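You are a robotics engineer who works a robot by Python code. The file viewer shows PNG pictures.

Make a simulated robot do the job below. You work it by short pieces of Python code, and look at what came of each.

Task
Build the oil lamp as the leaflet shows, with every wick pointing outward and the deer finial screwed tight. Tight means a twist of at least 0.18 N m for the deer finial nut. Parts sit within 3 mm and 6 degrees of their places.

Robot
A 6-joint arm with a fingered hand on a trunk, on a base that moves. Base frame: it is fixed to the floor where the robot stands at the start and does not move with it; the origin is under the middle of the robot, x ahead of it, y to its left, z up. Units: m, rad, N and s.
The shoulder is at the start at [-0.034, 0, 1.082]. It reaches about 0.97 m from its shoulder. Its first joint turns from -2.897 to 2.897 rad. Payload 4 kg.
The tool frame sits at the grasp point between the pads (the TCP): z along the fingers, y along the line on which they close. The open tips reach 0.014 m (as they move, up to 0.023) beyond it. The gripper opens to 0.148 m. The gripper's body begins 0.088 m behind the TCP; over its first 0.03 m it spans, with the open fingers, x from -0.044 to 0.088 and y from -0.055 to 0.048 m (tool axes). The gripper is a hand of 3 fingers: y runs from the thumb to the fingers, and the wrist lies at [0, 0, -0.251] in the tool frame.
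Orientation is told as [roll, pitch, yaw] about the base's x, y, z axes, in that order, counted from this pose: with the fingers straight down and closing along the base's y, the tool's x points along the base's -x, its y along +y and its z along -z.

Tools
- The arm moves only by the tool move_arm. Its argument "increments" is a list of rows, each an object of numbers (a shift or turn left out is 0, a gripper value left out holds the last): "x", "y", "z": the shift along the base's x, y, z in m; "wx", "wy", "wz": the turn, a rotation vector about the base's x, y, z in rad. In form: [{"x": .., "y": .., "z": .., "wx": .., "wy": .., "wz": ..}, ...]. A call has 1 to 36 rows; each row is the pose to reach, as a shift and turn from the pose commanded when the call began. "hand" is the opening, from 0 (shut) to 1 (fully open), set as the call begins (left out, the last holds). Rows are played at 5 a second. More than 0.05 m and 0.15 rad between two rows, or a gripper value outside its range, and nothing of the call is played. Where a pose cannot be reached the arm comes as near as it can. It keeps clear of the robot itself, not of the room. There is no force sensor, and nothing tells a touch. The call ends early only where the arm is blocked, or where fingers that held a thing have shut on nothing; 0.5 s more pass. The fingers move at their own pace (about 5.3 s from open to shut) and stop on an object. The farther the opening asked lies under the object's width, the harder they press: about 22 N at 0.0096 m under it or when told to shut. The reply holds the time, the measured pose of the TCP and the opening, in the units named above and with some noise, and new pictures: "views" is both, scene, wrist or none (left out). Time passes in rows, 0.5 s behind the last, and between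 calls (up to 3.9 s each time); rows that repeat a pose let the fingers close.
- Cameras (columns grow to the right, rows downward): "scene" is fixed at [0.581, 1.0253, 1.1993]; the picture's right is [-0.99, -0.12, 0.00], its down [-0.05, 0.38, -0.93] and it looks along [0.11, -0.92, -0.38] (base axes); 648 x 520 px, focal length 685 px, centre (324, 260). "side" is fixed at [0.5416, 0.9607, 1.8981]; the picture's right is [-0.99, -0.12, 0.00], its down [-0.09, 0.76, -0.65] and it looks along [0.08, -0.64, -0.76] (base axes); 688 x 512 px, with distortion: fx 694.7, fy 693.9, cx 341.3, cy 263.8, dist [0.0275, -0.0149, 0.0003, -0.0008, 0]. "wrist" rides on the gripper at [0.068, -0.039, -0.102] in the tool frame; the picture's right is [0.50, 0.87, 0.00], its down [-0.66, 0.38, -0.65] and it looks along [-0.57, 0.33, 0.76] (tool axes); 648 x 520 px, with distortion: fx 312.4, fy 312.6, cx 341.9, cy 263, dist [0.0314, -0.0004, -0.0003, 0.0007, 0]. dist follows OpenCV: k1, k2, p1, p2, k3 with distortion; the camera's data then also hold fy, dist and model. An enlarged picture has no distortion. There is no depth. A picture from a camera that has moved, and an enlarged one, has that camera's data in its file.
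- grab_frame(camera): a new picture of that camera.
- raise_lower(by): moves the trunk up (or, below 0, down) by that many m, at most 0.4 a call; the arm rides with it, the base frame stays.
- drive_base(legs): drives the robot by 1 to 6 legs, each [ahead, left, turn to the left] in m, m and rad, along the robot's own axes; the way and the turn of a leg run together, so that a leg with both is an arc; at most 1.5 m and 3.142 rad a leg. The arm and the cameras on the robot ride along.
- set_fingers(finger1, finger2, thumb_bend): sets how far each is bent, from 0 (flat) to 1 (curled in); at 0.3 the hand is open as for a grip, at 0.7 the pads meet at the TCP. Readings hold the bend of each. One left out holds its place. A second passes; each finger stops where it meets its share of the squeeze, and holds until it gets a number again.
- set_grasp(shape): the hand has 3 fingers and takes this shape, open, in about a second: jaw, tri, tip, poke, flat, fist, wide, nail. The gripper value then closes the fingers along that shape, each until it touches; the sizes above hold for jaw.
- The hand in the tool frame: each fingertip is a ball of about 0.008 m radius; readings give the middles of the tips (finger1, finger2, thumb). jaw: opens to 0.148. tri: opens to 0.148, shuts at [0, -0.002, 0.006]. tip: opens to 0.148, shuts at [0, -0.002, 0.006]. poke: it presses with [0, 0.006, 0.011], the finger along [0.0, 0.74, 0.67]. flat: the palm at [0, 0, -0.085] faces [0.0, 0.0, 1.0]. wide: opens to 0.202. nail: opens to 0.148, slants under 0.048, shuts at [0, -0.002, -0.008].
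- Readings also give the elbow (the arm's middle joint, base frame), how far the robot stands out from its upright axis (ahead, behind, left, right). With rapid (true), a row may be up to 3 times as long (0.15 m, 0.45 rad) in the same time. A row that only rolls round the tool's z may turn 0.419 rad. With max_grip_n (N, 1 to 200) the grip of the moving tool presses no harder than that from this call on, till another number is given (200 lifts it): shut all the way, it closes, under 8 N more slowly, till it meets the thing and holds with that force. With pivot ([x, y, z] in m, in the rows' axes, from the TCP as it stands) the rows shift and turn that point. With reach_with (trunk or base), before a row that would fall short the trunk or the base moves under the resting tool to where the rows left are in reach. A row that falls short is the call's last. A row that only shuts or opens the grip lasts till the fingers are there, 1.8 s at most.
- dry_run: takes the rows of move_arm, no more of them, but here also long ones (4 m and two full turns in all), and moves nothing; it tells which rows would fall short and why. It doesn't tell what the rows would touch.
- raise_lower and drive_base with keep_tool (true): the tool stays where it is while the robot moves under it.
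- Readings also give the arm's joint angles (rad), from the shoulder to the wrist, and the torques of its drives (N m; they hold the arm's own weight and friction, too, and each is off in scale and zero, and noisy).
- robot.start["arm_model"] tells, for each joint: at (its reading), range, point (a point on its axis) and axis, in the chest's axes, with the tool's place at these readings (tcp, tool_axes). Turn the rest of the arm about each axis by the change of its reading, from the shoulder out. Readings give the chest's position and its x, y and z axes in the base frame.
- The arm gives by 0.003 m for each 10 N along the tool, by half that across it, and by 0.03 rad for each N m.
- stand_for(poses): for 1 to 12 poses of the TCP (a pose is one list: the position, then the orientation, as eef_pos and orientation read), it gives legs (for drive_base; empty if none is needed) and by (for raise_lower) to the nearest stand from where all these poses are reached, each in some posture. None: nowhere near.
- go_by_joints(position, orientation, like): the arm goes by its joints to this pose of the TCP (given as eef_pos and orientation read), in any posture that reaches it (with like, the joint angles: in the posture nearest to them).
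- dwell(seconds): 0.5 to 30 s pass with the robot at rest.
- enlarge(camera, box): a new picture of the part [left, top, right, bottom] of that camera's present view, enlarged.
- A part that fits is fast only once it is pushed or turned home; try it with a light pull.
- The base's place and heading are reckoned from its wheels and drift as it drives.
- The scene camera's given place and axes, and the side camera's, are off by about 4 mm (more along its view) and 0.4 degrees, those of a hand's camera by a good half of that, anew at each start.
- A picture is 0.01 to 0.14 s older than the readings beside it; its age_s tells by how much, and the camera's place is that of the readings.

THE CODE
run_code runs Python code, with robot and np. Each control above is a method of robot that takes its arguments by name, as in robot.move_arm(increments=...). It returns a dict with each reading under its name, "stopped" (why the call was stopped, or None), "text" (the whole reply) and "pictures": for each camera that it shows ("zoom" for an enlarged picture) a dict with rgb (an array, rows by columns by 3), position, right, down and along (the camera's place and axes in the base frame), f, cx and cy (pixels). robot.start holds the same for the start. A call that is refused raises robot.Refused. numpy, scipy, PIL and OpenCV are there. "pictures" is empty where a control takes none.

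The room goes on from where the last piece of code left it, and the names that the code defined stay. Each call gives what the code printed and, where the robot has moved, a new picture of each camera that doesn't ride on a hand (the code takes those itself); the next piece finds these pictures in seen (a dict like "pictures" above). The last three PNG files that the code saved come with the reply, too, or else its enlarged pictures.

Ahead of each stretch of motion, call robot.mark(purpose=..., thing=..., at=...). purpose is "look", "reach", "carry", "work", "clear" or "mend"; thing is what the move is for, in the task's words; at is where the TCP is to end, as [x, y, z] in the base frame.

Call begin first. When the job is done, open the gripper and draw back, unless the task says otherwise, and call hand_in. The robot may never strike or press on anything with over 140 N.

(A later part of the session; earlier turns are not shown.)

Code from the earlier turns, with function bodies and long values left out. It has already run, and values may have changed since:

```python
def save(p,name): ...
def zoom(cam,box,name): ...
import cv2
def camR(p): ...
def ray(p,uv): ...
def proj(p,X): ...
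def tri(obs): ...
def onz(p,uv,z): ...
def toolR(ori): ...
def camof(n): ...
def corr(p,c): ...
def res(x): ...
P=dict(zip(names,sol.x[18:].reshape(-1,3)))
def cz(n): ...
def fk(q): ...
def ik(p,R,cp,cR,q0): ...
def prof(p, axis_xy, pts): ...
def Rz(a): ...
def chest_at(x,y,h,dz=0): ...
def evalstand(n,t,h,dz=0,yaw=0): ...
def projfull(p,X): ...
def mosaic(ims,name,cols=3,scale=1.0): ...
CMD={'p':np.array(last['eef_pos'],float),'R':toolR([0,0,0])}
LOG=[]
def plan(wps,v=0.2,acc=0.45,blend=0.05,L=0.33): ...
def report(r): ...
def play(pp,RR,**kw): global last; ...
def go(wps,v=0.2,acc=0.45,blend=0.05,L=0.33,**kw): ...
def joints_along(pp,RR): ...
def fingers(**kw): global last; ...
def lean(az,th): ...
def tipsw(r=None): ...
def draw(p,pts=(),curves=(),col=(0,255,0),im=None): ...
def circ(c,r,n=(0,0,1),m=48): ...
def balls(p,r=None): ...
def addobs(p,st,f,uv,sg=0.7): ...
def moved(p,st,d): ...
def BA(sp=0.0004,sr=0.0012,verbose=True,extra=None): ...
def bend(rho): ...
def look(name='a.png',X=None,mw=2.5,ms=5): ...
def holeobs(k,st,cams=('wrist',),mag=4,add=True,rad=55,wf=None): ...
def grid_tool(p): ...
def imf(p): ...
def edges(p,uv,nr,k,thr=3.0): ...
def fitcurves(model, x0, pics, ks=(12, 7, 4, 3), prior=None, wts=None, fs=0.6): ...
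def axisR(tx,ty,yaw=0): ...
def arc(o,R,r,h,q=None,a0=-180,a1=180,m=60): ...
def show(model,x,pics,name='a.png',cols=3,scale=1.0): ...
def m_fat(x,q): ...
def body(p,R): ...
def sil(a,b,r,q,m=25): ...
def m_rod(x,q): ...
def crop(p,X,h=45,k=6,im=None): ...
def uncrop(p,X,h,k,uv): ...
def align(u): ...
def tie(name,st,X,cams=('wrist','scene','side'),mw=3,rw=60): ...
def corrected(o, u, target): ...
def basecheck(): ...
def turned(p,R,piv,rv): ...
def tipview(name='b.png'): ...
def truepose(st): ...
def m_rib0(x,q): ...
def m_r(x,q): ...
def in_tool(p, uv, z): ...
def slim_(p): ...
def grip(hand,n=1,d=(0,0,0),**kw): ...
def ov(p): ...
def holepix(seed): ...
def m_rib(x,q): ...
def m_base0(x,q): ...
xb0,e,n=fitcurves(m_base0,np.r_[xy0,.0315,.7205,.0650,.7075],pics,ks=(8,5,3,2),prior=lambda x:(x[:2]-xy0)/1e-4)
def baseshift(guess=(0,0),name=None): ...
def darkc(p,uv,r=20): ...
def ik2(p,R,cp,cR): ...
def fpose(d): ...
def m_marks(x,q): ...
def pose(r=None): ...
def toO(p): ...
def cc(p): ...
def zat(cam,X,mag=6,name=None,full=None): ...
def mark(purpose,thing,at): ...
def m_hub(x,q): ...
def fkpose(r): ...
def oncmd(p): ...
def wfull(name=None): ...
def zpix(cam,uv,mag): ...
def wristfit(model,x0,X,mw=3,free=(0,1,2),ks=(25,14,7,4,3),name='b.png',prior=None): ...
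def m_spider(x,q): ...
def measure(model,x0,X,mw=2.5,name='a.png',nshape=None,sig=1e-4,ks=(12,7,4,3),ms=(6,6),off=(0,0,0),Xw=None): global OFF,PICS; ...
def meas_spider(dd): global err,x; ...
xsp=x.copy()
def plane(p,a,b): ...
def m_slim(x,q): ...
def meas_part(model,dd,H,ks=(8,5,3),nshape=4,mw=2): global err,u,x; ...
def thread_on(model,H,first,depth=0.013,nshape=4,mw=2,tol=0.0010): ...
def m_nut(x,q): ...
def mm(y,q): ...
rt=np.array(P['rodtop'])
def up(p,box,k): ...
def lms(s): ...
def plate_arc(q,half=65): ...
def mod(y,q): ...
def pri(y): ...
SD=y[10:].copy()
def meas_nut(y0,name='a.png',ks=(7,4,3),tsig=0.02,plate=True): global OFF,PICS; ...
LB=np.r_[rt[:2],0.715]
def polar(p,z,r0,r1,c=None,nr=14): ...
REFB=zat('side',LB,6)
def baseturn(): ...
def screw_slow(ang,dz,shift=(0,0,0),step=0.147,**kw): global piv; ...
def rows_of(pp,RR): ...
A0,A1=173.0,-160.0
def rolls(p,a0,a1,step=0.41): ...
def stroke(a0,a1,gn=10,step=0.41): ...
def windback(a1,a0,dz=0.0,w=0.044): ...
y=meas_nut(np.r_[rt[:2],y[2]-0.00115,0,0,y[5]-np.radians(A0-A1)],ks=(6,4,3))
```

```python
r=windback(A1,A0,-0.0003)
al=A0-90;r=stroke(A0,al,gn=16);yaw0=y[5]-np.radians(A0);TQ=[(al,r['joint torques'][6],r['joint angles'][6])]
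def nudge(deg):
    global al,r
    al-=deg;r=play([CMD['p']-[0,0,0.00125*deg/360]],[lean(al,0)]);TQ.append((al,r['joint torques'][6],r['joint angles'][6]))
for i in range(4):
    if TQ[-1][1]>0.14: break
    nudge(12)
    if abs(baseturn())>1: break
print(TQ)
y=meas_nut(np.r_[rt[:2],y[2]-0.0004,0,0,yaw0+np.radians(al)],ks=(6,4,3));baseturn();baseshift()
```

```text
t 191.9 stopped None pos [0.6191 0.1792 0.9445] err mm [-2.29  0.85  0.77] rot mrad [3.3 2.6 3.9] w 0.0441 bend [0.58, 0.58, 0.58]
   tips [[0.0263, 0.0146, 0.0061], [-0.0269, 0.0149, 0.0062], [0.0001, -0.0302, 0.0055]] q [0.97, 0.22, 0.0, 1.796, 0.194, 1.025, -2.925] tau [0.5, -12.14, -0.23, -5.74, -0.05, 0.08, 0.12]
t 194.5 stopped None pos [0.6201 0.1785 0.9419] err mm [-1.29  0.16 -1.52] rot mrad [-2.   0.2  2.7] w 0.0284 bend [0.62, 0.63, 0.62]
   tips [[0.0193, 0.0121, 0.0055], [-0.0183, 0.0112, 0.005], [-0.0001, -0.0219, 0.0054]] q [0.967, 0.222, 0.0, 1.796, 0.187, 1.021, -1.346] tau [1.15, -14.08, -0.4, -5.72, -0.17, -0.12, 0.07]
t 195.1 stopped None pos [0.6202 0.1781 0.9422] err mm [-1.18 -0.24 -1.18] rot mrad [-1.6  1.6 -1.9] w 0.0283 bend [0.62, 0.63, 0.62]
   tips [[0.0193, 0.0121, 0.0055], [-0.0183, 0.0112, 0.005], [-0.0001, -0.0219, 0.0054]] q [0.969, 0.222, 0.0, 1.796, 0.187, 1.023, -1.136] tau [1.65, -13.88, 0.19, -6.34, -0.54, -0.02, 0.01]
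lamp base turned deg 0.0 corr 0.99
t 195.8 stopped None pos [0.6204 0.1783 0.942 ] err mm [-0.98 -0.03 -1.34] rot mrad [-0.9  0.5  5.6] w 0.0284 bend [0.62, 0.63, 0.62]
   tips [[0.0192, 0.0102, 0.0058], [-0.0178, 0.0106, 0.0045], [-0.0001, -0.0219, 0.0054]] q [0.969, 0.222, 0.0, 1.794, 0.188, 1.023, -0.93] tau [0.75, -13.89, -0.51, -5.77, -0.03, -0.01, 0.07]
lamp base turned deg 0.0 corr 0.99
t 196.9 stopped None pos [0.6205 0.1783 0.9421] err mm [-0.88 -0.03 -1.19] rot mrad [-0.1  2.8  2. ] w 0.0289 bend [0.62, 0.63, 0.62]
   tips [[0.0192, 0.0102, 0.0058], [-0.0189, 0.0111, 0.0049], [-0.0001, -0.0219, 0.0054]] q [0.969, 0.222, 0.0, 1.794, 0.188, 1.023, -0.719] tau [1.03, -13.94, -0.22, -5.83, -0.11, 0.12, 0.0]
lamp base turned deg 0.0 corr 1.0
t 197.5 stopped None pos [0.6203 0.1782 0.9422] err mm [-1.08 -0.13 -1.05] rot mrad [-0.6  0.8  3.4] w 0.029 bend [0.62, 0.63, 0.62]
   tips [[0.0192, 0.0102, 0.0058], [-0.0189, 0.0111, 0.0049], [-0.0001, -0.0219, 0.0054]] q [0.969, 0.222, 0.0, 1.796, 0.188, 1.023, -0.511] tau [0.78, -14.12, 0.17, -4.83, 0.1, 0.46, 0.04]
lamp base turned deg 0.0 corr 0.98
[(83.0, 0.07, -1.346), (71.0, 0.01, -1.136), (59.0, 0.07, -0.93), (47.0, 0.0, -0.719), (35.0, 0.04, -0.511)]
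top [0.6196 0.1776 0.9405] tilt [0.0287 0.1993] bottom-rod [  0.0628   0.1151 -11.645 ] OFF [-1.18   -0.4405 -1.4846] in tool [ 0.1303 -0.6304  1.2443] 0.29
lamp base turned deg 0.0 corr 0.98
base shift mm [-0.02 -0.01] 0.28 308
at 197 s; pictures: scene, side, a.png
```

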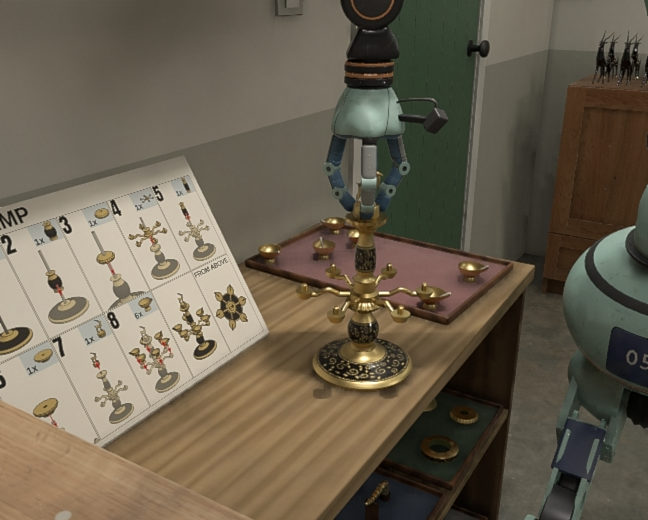

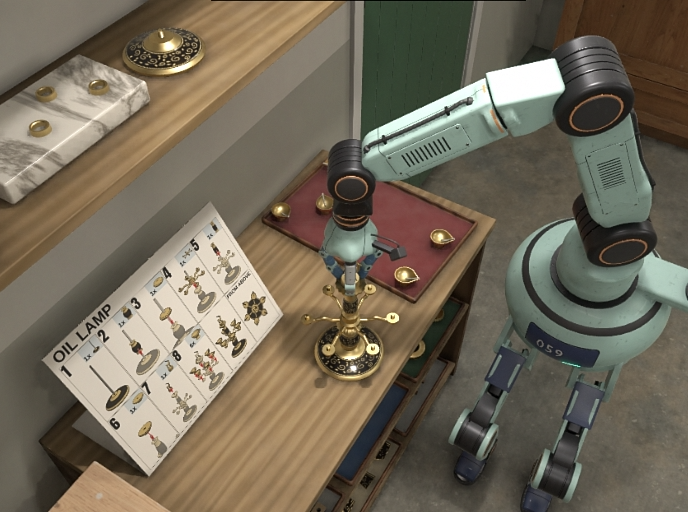

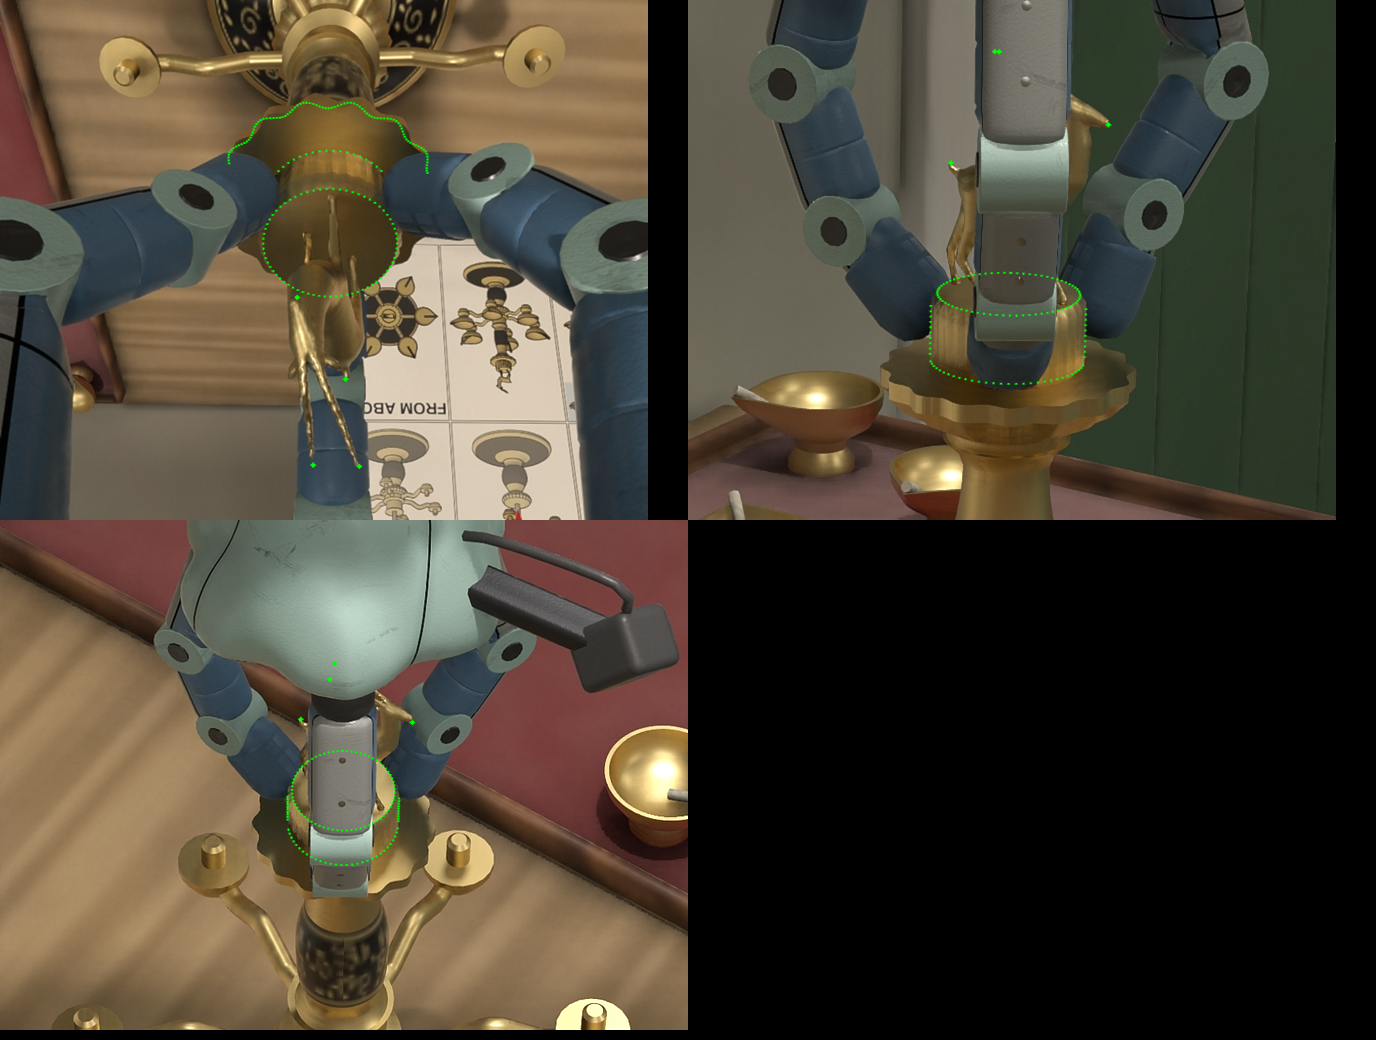

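```python
for i in range(5):
    nudge(20)
    if abs(baseturn())>0.6 or TQ[-1][1]>0.15: break
print(TQ)
y=meas_nut(np.r_[rt[:2],y[2]-0.0002,0,0,yaw0+np.radians(al)],ks=(6,4,3));baseshift()
```

```text
t 198.1 stopped None pos [0.6216 0.1798 0.9422] err mm [ 0.2   1.48 -0.98] rot mrad [-3.4  1.2  1.5] w 0.0287 bend [0.62, 0.63, 0.62]
   tips [[0.0192, 0.0102, 0.0058], [-0.0177, 0.0108, 0.0044], [0.0004, -0.022, 0.0057]] q [0.969, 0.223, 0.0, 1.794, 0.187, 1.023, -0.161] tau [1.36, -14.6, -0.06, -6.53, 0.25, 0.15, 0.1]
lamp base turned deg 0.0 corr 0.89
t 198.8 stopped None pos [0.6217 0.1796 0.9419] err mm [ 0.3   1.28 -1.21] rot mrad [-2.7  4.2  5.6] w 0.0288 bend [0.63, 0.63, 0.62]
   tips [[0.019, 0.0103, 0.0063], [-0.0177, 0.0108, 0.0044], [0.0004, -0.022, 0.0057]] q [0.969, 0.225, 0.0, 1.792, 0.187, 1.025, 0.183] tau [0.86, -14.76, -0.09, -6.63, 0.28, -0.04, 0.12]
lamp base turned deg 0.0 corr 0.99
t 199.5 stopped None pos [0.6216 0.1796 0.9417] err mm [ 0.2   1.28 -1.34] rot mrad [-0.6  5.8  4.6] w 0.029 bend [0.63, 0.63, 0.62]
   tips [[0.019, 0.0103, 0.0063], [-0.0177, 0.0108, 0.0044], [0.0004, -0.022, 0.0057]] q [0.969, 0.225, 0.0, 1.792, 0.187, 1.025, 0.536] tau [0.93, -14.35, -0.15, -6.62, 0.64, -0.09, 0.14]
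lamp base turned deg 0.0 corr 0.99
t 200.2 stopped None pos [0.6203 0.1772 0.942 ] err mm [-1.07 -1.13 -0.97] rot mrad [ 0.  -1.4  4.7] w 0.029 bend [0.63, 0.63, 0.62]
   tips [[0.02, 0.0073, 0.0061], [-0.0187, 0.0123, 0.0046], [0.0002, -0.0219, 0.0062]] q [0.969, 0.22, 0.0, 1.799, 0.188, 1.016, 0.883] tau [1.92, -14.52, -0.36, -5.79, -0.13, -0.16, 0.26]
lamp base turned deg 0.0 corr 0.98
[(83.0, 0.07, -1.346), (71.0, 0.01, -1.136), (59.0, 0.07, -0.93), (47.0, 0.0, -0.719), (35.0, 0.04, -0.511), (15.0, 0.1, -0.161), (-5.0, 0.12, 0.183), (-25.0, 0.14, 0.536), (-45.0, 0.26, 0.883)]
top [0.6196 0.1776 0.9403] tilt [0.1336 0.0071] bottom-rod [  0.0415   0.1228 -11.854 ] OFF [-1.3754 -1.0263 -2.6896] in tool [-0.0737 -0.472  -0.0296] 0.28
base shift mm [-0.01 -0.02] 0.3 316
at 200 s; pictures: scene, side, a.png
```

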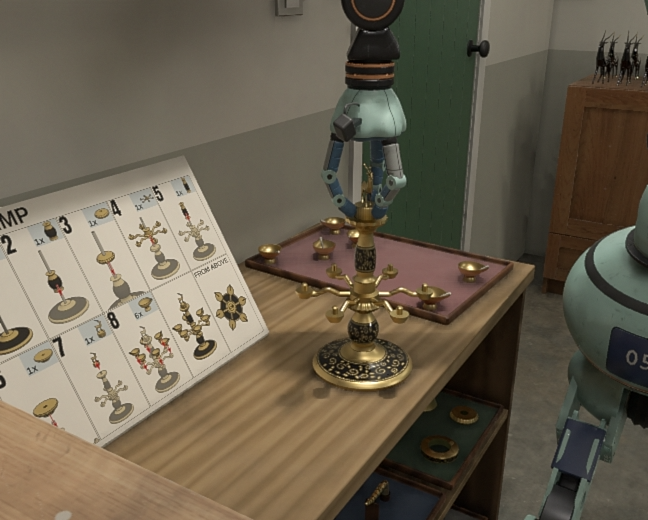

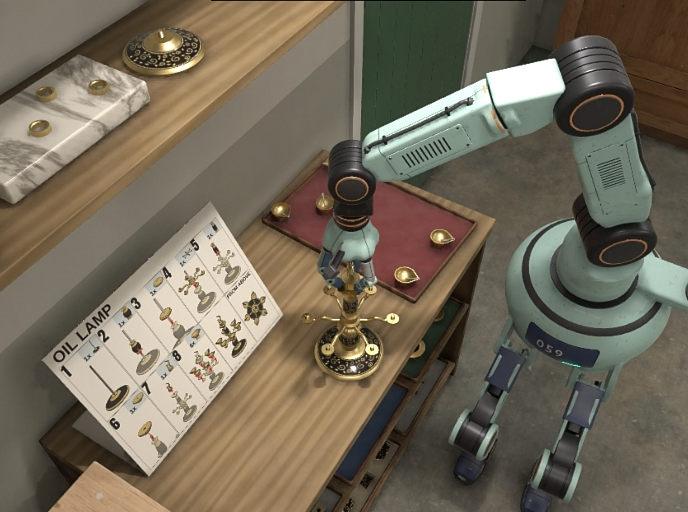

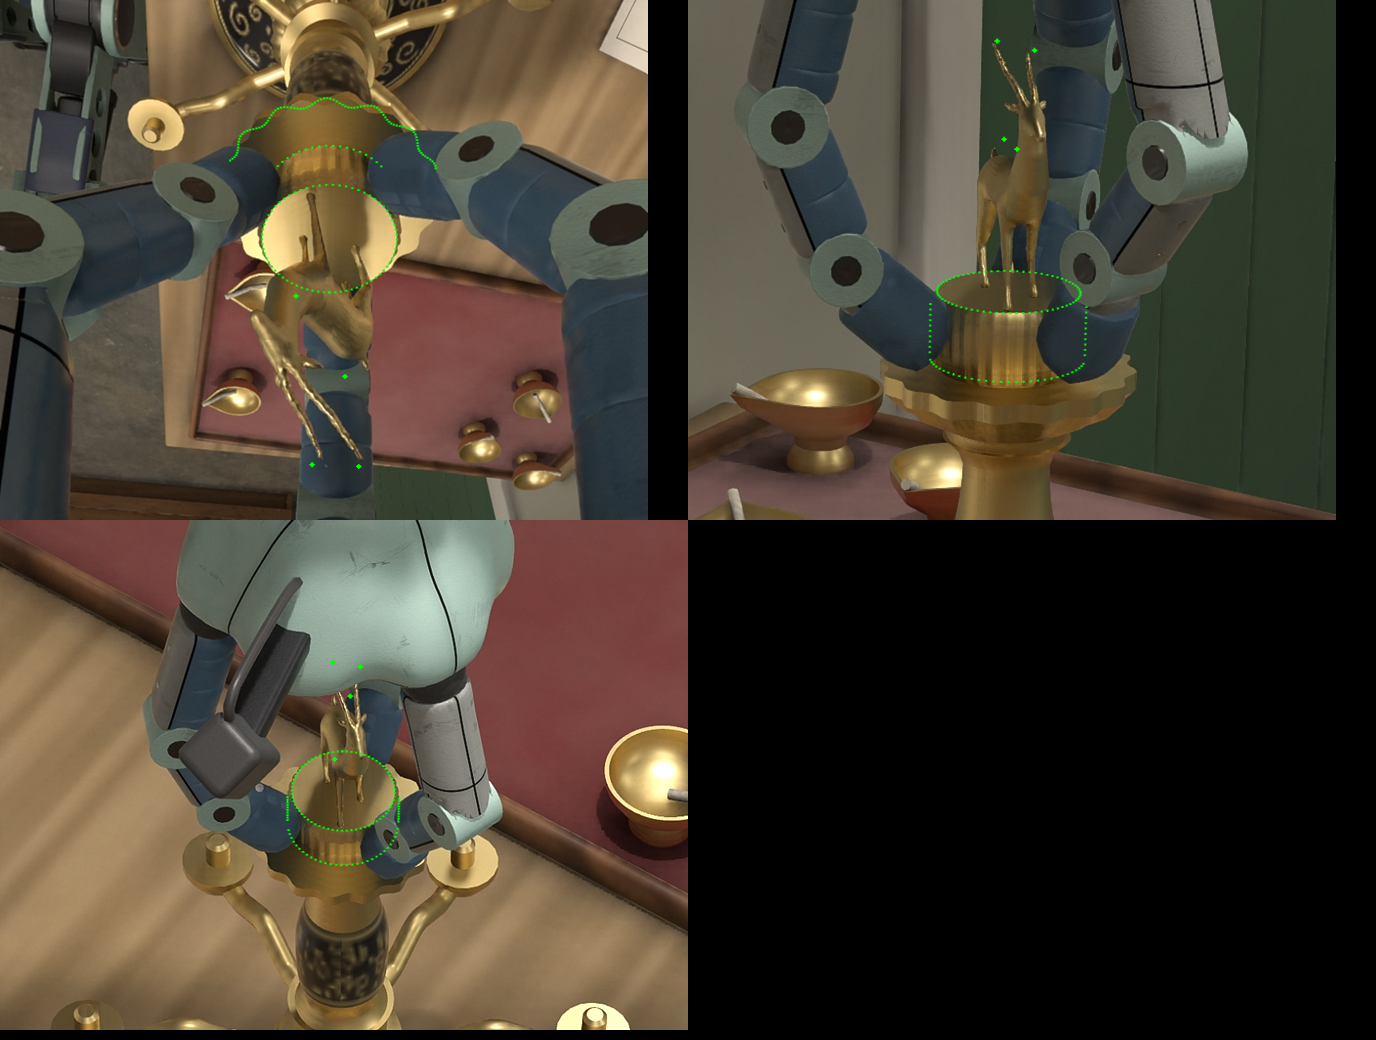

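```python
z7=[l[2]['joint torques'][6] for l in LOG[:-4] if 'joint torques' in l[2]];print('zero',np.mean(z7),np.std(z7),len(z7))
pre=zat('scene',y[:3]+[0,0,0.007],6)
al-=12;r=play([CMD['p']]*3,[CMD['R'],lean(al+6,0),lean(al,0)],hand=0,max_grip_n=24);tq=[r['joint torques'][6]]
for i in range(2):
    d=robot.dwell(seconds=0.5);tq.append(d['joint torques'][6])
print(tq);baseturn();baseshift()
post=zat('scene',y[:3]+[0,0,0.007],6);w=zat('wrist',y[:3]+[0,0,0.007],1.7)
mosaic([pre,post,PICS[0],w],'a.png',2)
```

```text
zero 0.038554216867469876 0.04421013704070355 83
t 201.2 stopped None pos [0.6203 0.1782 0.9413] err mm [-1.08 -0.13 -1.67] rot mrad [0.3 1.4 9.1] w 0.0283 bend [0.63, 0.63, 0.62]
   tips [[0.018, 0.01, 0.0062], [-0.0187, 0.0123, 0.0046], [0.0002, -0.0219, 0.0062]] q [0.97, 0.223, 0.0, 1.798, 0.192, 1.019, 1.086] tau [2.1, -14.9, 0.09, -6.32, -0.53, 0.54, 0.24]
[0.24, 0.36, 0.24]
lamp base turned deg 0.0 corr 0.98
base shift mm [-0.   -0.02] 0.31 320
at 202 s; pictures: scene, side, a.png
```

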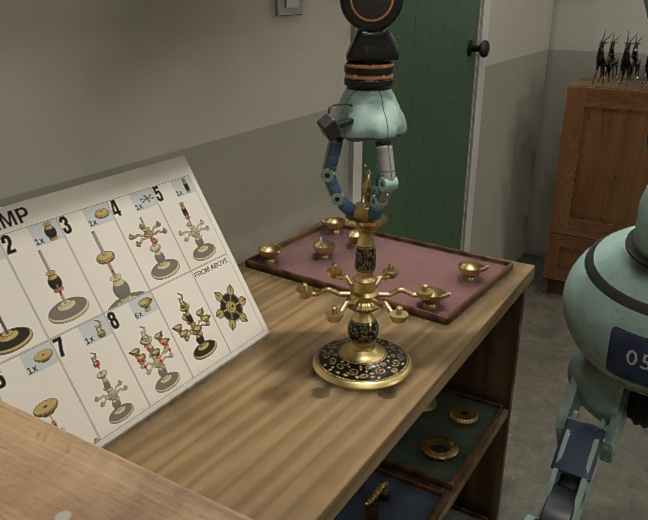

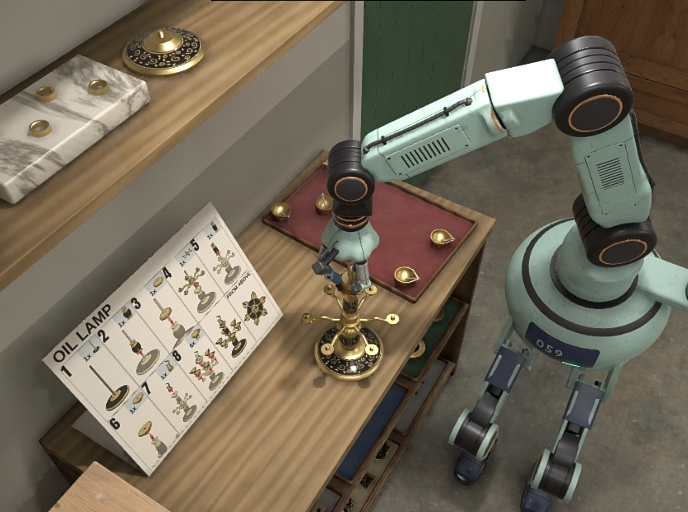

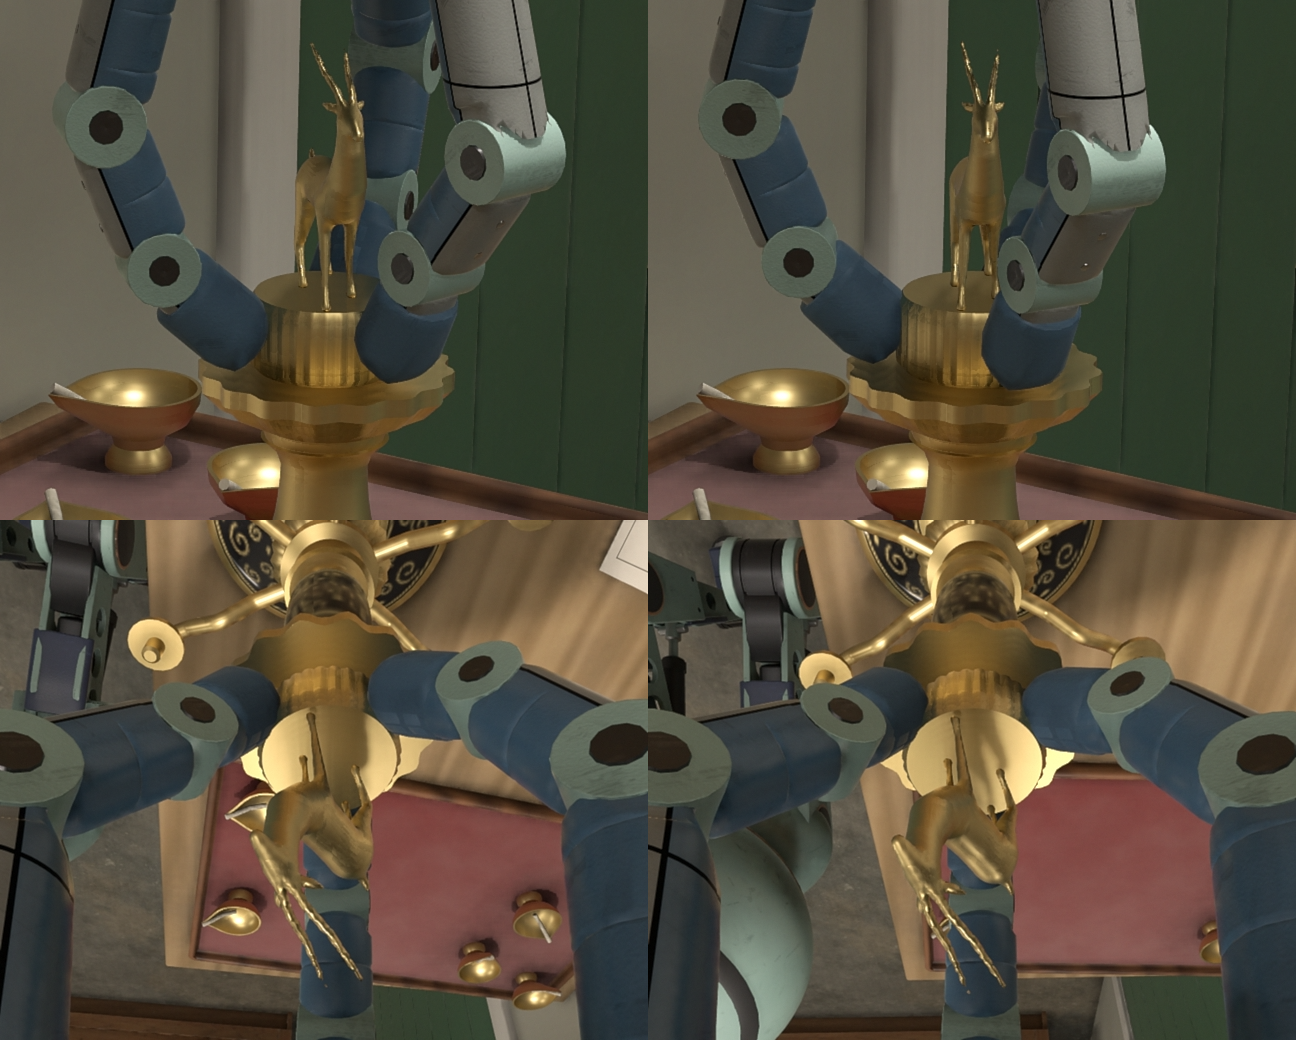

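```python
pre=post;w0=w
al-=18;r=play([CMD['p']+[0,0,0.0001]]*2,[lean(al+9,0),lean(al,0)]);tq=[r['joint torques'][6]]
for i in range(2):
    d=robot.dwell(seconds=0.5);tq.append(d['joint torques'][6])
print(tq);baseturn();baseshift()
post=zat('scene',y[:3]+[0,0,0.007],6);w=zat('wrist',y[:3]+[0,0,0.007],1.7)
mosaic([pre,post,w0,w],'a.png',2)
```

```text
t 203.0 stopped None pos [0.6207 0.1778 0.9416] err mm [-0.68 -0.53 -1.47] rot mrad [-5.5  4.7 17.3] w 0.0276 bend [0.64, 0.63, 0.62]
   tips [[0.0196, 0.0089, 0.0065], [-0.0177, 0.0132, 0.0052], [0.0002, -0.0219, 0.0062]] q [0.967, 0.227, 0.0, 1.791, 0.183, 1.025, 1.398] tau [1.28, -16.27, -0.42, -7.26, 0.36, 0.3, 0.4]
[0.4, 0.03, 0.1]
lamp base turned deg -8.5 corr 0.59
base shift mm [0.23 0.75] 0.44 156
at 204 s; pictures: scene, side, a.png
```

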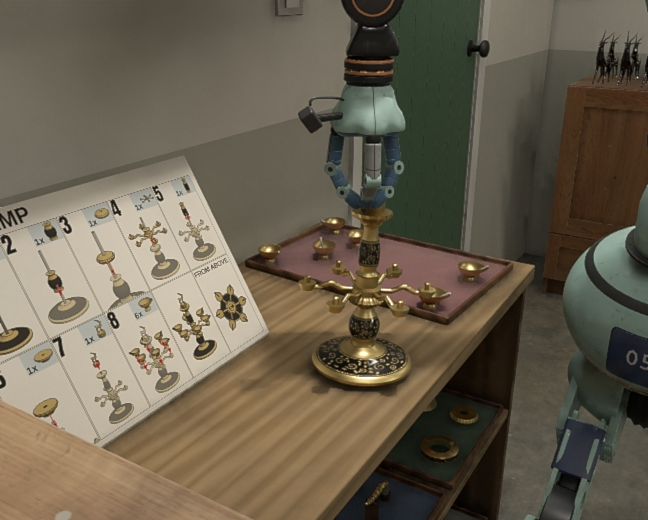

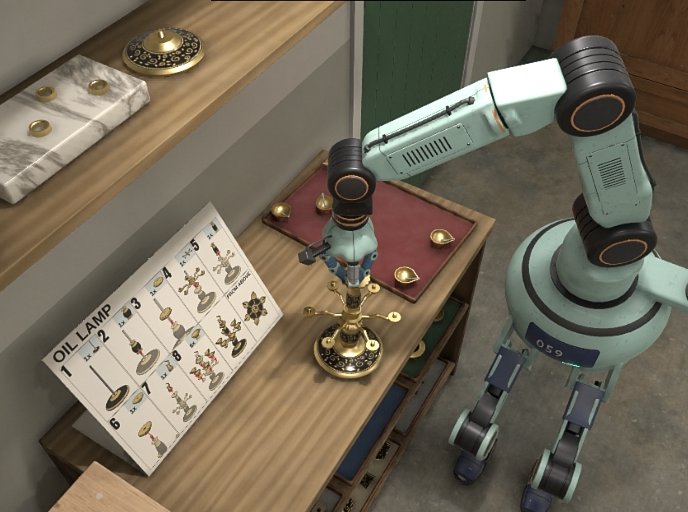

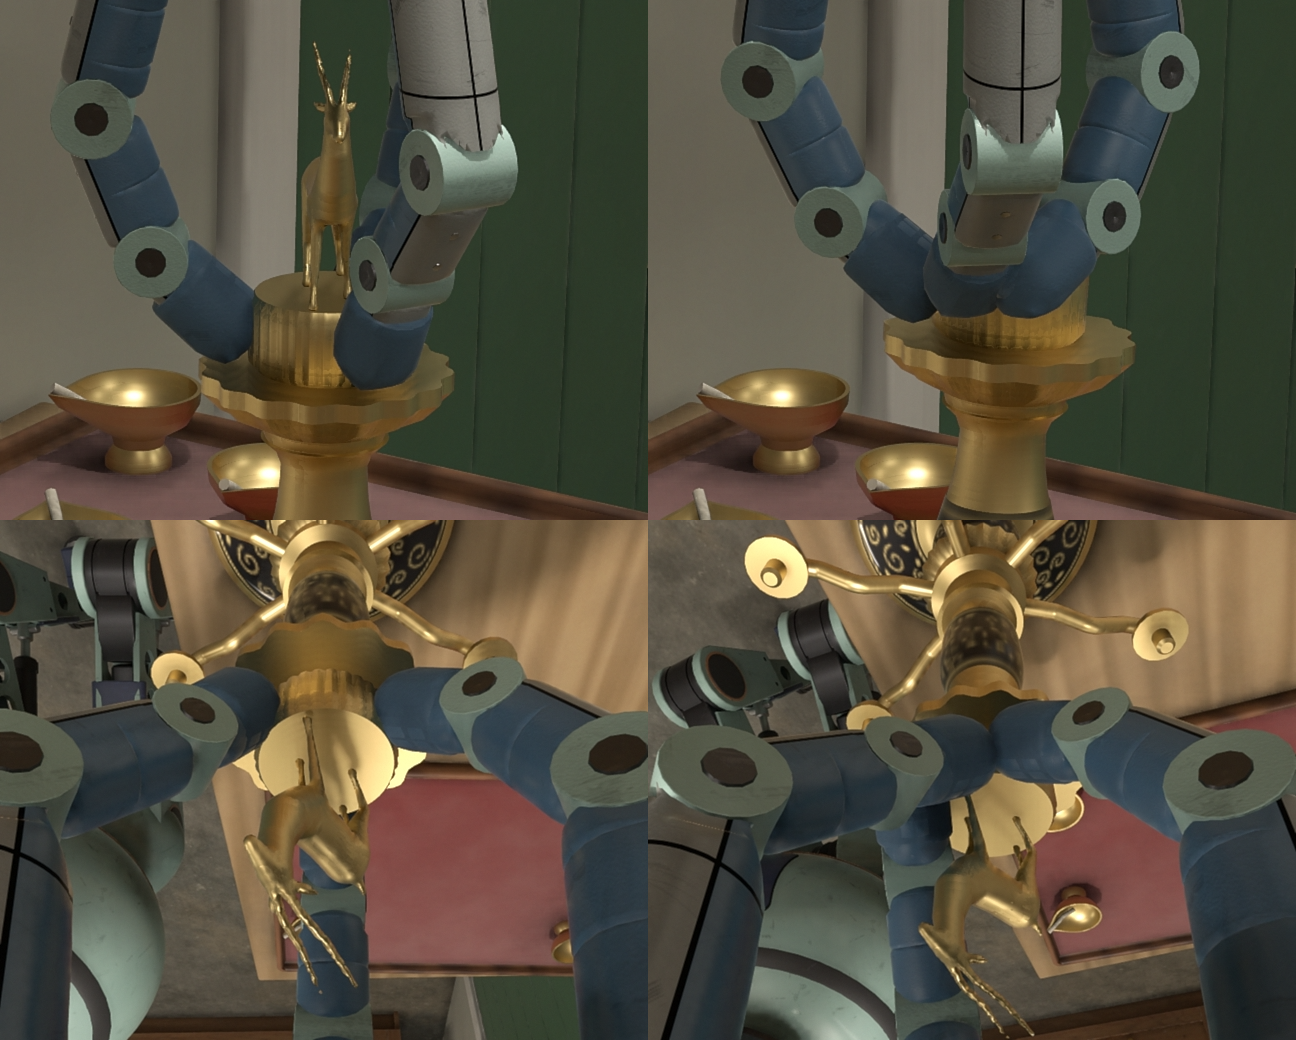

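```python
print(d['text'])
V=look(X=y[:3]+[0,-0.015,0.007],mw=1.7,ms=6)
b1=zat('scene',np.r_[rt[:2],0.83],2.2);b2=zat('side',np.r_[rt[:2],0.80],3.5)
mosaic([b1,b2],'b.png',2)
```

```text
time_s: 204.0
eef_pos: [0.6242, 0.1764, 0.9453]
orientation: [0.002, 0.008, -2.891]
gripper_width: 0.0132
shape: jaw
bend: [0.7, 0.74, 0.75]
fingertips: [[0.0073, 0.0083, 0.0033], [-0.01, -0.0112, -0.0022], [0.0, -0.0021, -0.0012]]
joint angles: [0.965, 0.216, 0.0, 1.789, 0.185, 1.021, 1.417]
joint torques: [2.17, -10.09, -0.14, -0.95, -1.62, 1.69, 0.1]
elbow: [0.3089, 0.1374, 1.34]
trunk travel left (down, up): [-0.154, 0.163]
robot x, y, heading: [0.1816, 0.088, 1.155]
stands out: [0.363, 0.315, 0.356, 0.427]
chest position: [0.1514, 0.0291, 1.0114]
chest axes: [[0.4003, 0.8954, -0.1953], [-0.9129, 0.4081, 0.0], [0.0797, 0.1783, 0.9807]]
at 204 s; pictures: a.png, b.png
```

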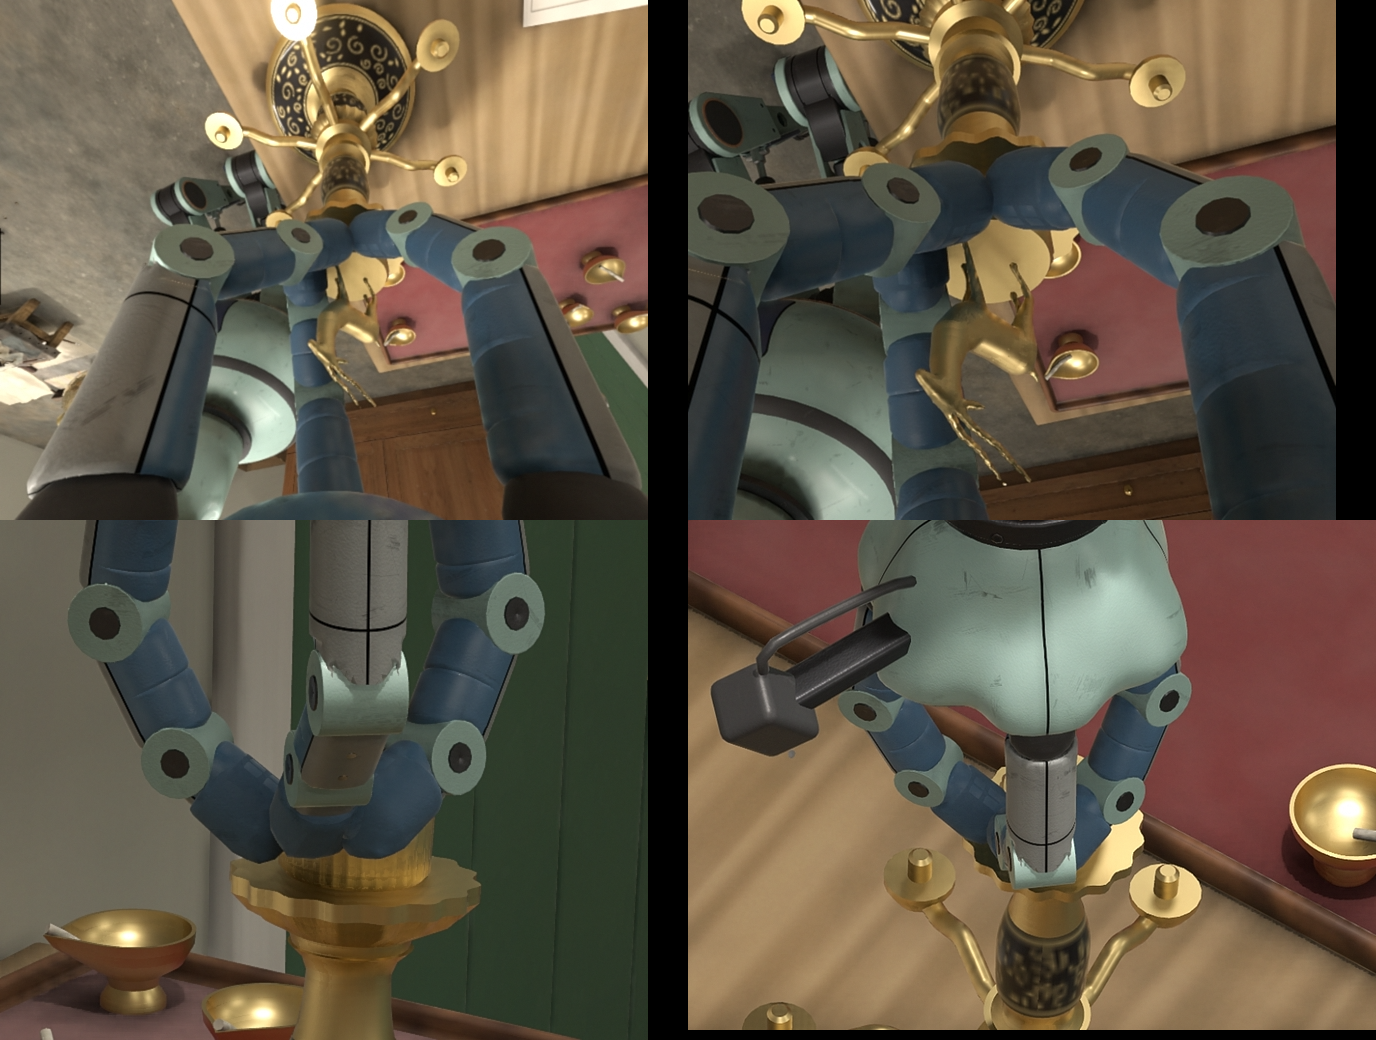

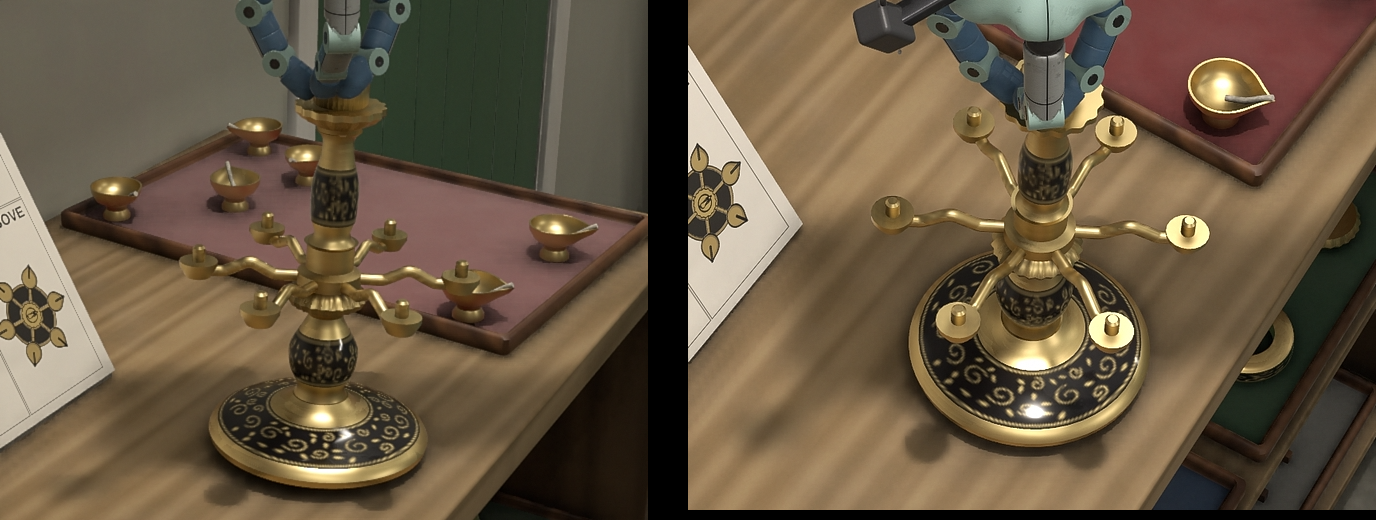

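```python
last=d
q1,q2=cc(b1),cc(b2)
pins=[tri([(q1,s),(q2,(i[0]-688,i[1]))]) for s,i in [((197,247),(892,203)),((260,293),(958,310)),((401,302),(1112,319)),((461,263),(1188,220)),((390,222),(1116,120)),((267,215),(973,111))]]
PP=np.array([p[0] for p in pins]);print(PP,[np.round(p[1][0]*1e3,1) for p in pins])
c=PP.mean(0);n=np.linalg.svd(PP-c)[2][2];n*=np.sign(n[2]);print(c,n)
x0=np.r_[c+n*0.0085,n[:2],np.arctan2(*(PP[0]-PP[3])[1::-1]),xsp[6:]]
ps_=[zat('scene',c,3.5),zat('side',c,5)]
ms_=lambda v,q:m_spider(np.r_[v,xsp[6:]],q)[2:]
v,e,k=fitcurves(ms_,x0[:6],ps_,ks=(6,4,3));print(v,e,k);show(ms_,v,ps_,'a.png',2)
u=axisR(*v[3:5])[:,2];nt=v[:3]+u*(0.9403-0.8359);print('tilt',np.degrees(np.hypot(*v[3:5])),'az',np.degrees(np.arctan2(u[1],u[0])),'nut top',nt,'base centre',v[:3]-u*(0.8359-0.70))
print('TCP',pose(d)[0],CMD['p'],P['rodbot'],xb0)
```

```text
[[0.6983 0.176  0.8343]
 [0.6524 0.2436 0.8365]
 [0.5711 0.2368 0.8321]
 [0.535  0.1623 0.8261]
 [0.5805 0.0947 0.8239]
 [0.6623 0.1004 0.8273]] [np.float64(0.5), np.float64(0.1), np.float64(0.3), np.float64(0.0), np.float64(0.2), np.float64(0.1)]
[0.6166 0.169  0.83  ] [-0.0441 -0.0636  0.997 ]
[ 0.6158  0.169   0.8396 -0.037  -0.0547  0.066 ] 0.13964357795352875 350
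tilt 3.7817655068661327 az -124.09907496769281 nut top [0.6119 0.1633 0.9438] base centre [0.6208 0.1764 0.704 ]
TCP [0.6236 0.1814 0.9453] [0.6214 0.1783 0.9431] [0.6196 0.1775 0.7319] [0.6195 0.1781 0.0317 0.7237 0.0647 0.7124]
at 204 s; pictures: a.png
```

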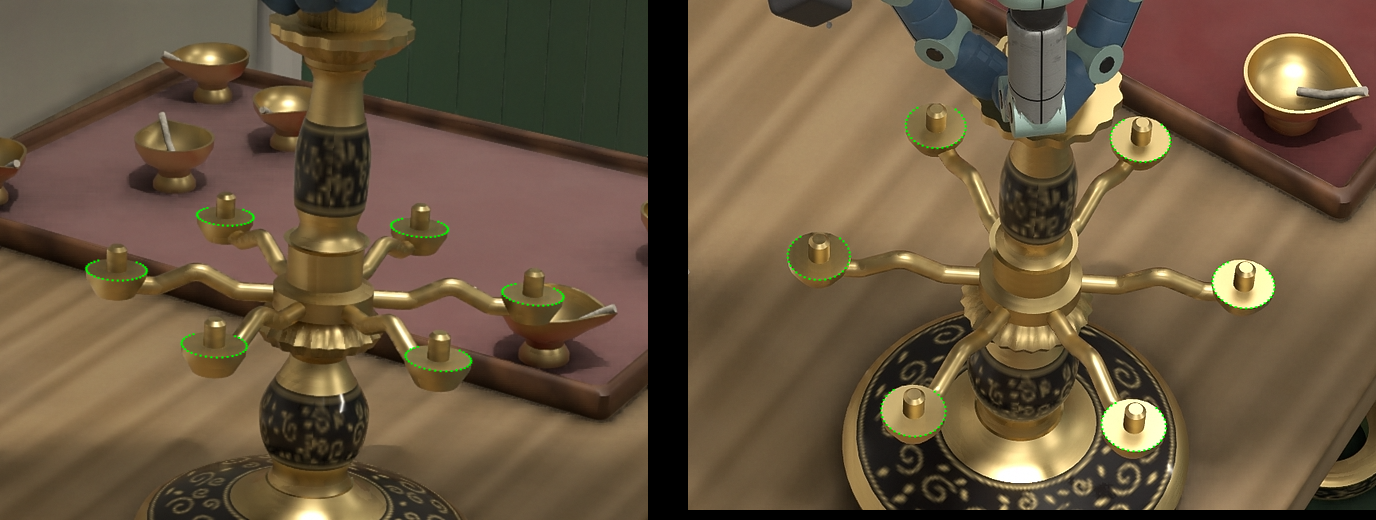

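```python
p0=CMD['p'].copy();p1=p0+[0.012,0.017,0.0]
mark('mend','oil lamp',p1)
r=go([(p1,lean(al-14,0))],v=0.014,L=0.05,max_grip_n=8);al-=14
def lampfit(v0,name='b.png',ks=(12,7,4,3)):
    c=np.r_[v0[:2],0.83];ps_=[zat('scene',c,3.5),zat('side',c,5)]
    v,e,k=fitcurves(ms_,v0,ps_,ks=ks)
    if name: show(ms_,v,ps_,name,2)
    print('spider',v,'tilt deg',np.degrees(v[3:5]),'yaw',np.degrees(v[5]),round(e,2),k);return v
v=lampfit(np.array([0.6207,0.1766,0.8359,0,0,0.066]))
V=look(X=np.r_[v[:2],0.947],mw=1.7,ms=6)
```

```text
t 206.1 stopped None pos [0.6331 0.1972 0.9442] err mm [-0.3   1.91  1.13] rot mrad [-0.1  4.   2.6] w 0.0058 bend [0.7, 0.72, 0.73]
   tips [[0.0073, 0.0063, 0.0045], [-0.0102, -0.0091, 0.0009], [-0.0004, -0.0019, 0.001]] q [0.937, 0.258, 0.0, 1.726, 0.182, 1.051, 1.693] tau [0.87, -14.1, 0.19, -4.26, -0.21, 0.49, 0.07]
spider [ 0.6205  0.1766  0.8358 -0.0003 -0.0002  0.0709] tilt deg [-0.0183 -0.0115] yaw 4.059646007949652 0.16 342
at 206 s; pictures: scene, side, b.png, a.png
```

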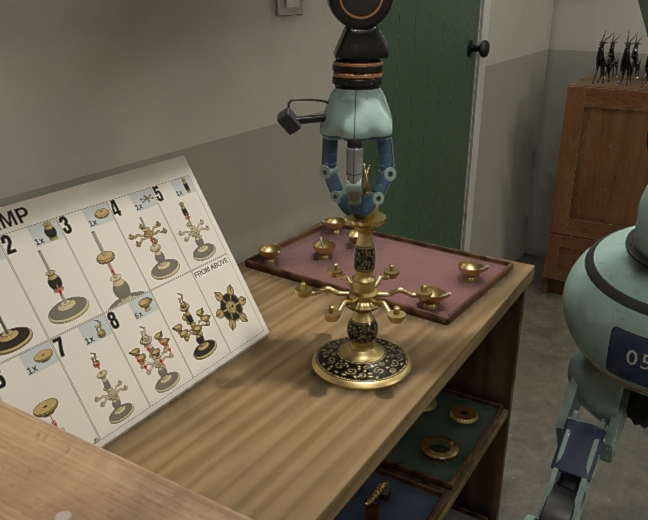

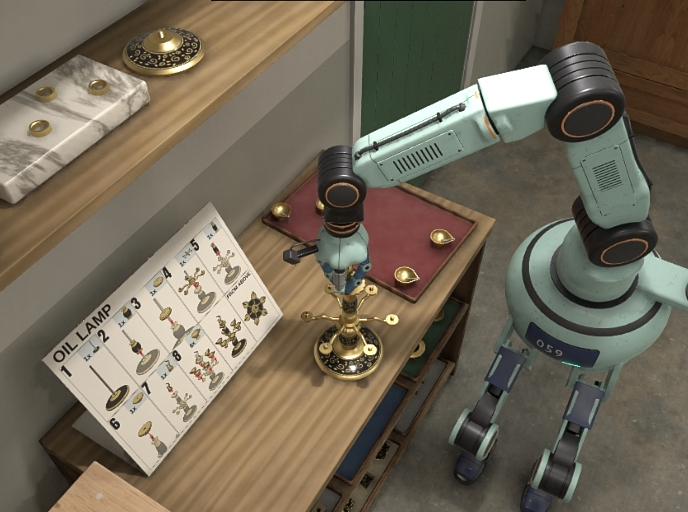

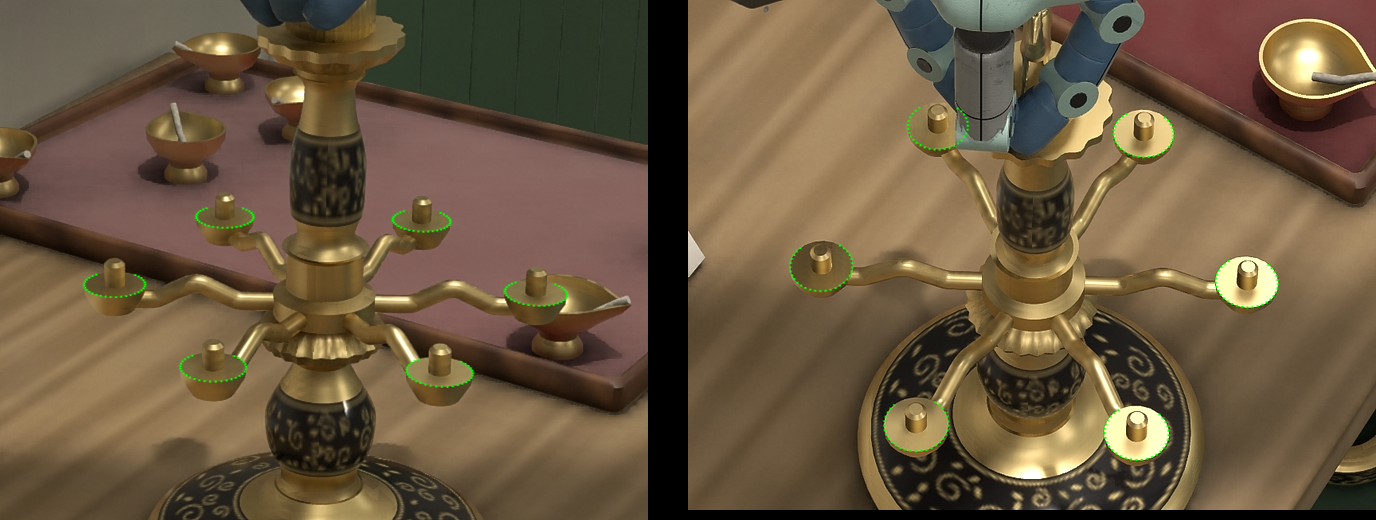

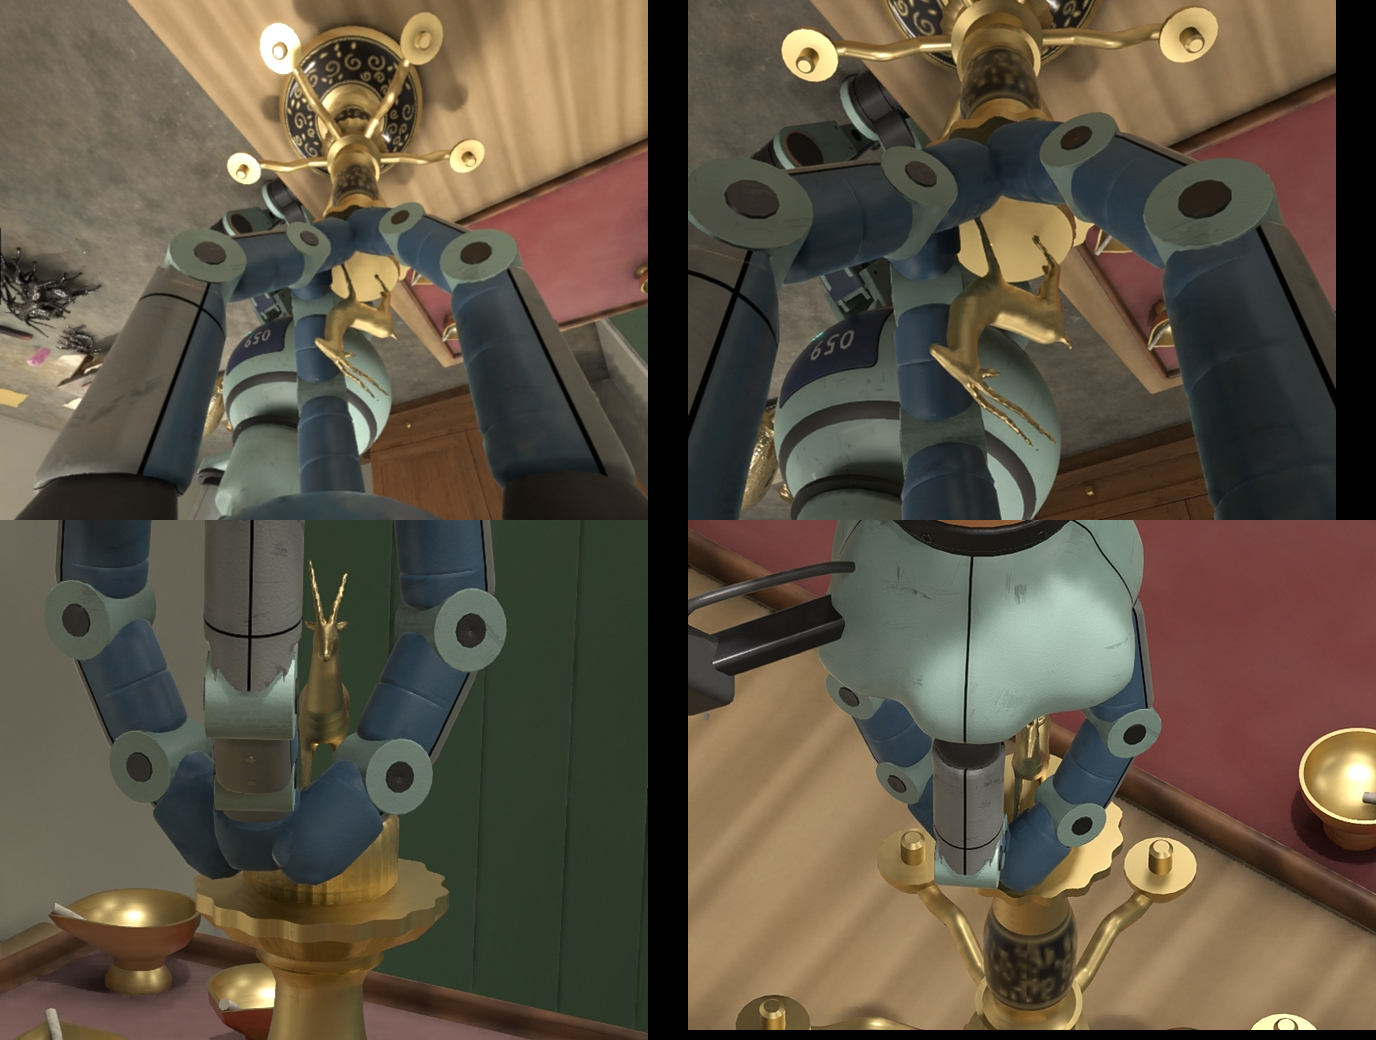

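```python
rt0=rt.copy();rt=np.r_[rt0[:2]+(v[:2]-xsp[:2]),rt0[2]]
def baseturn():
    p=zat('side',LB,6);A=polar(REFB,0.717,0.04,0.062,c=rt0[:2]);B=polar(p,0.717,0.04,0.062,c=rt[:2]);i=np.arange(30*4,160*4)
    sc=[np.corrcoef(A[:,i].ravel(),B[:,(i+s)%1440].ravel())[0,1] for s in range(-160,161)];k=int(np.argmax(sc));print('lamp base turned deg',(k-160)/4,'corr',round(sc[k],2));return (k-160)/4
baseturn();baseshift(rt[:2]-rt0[:2])
now=zat('scene',np.r_[rt[:2],0.9473],6)
ims=[]
for p,o,yw in[(pre,np.r_[rt0[:2],0.9403],104),(now,np.r_[rt[:2],0.9403],94)]:
    im=up(p,(260,30,400,330),3);q=cc(p)
    for l in lms(SD).values():
        uv=(proj(q,o+Rz(np.radians(yw))@l)-[260,30]+0.5)*3-0.5;cv2.circle(im,tuple(np.round(uv).astype(int)),2,(0,255,0),-1)
    ims.append(im)
mosaic(ims,'a.png',2)
```

```text
lamp base turned deg -1.5 corr 0.97
base shift mm [ 1.19 -0.96] 0.27 315
at 206 s; pictures: a.png
```

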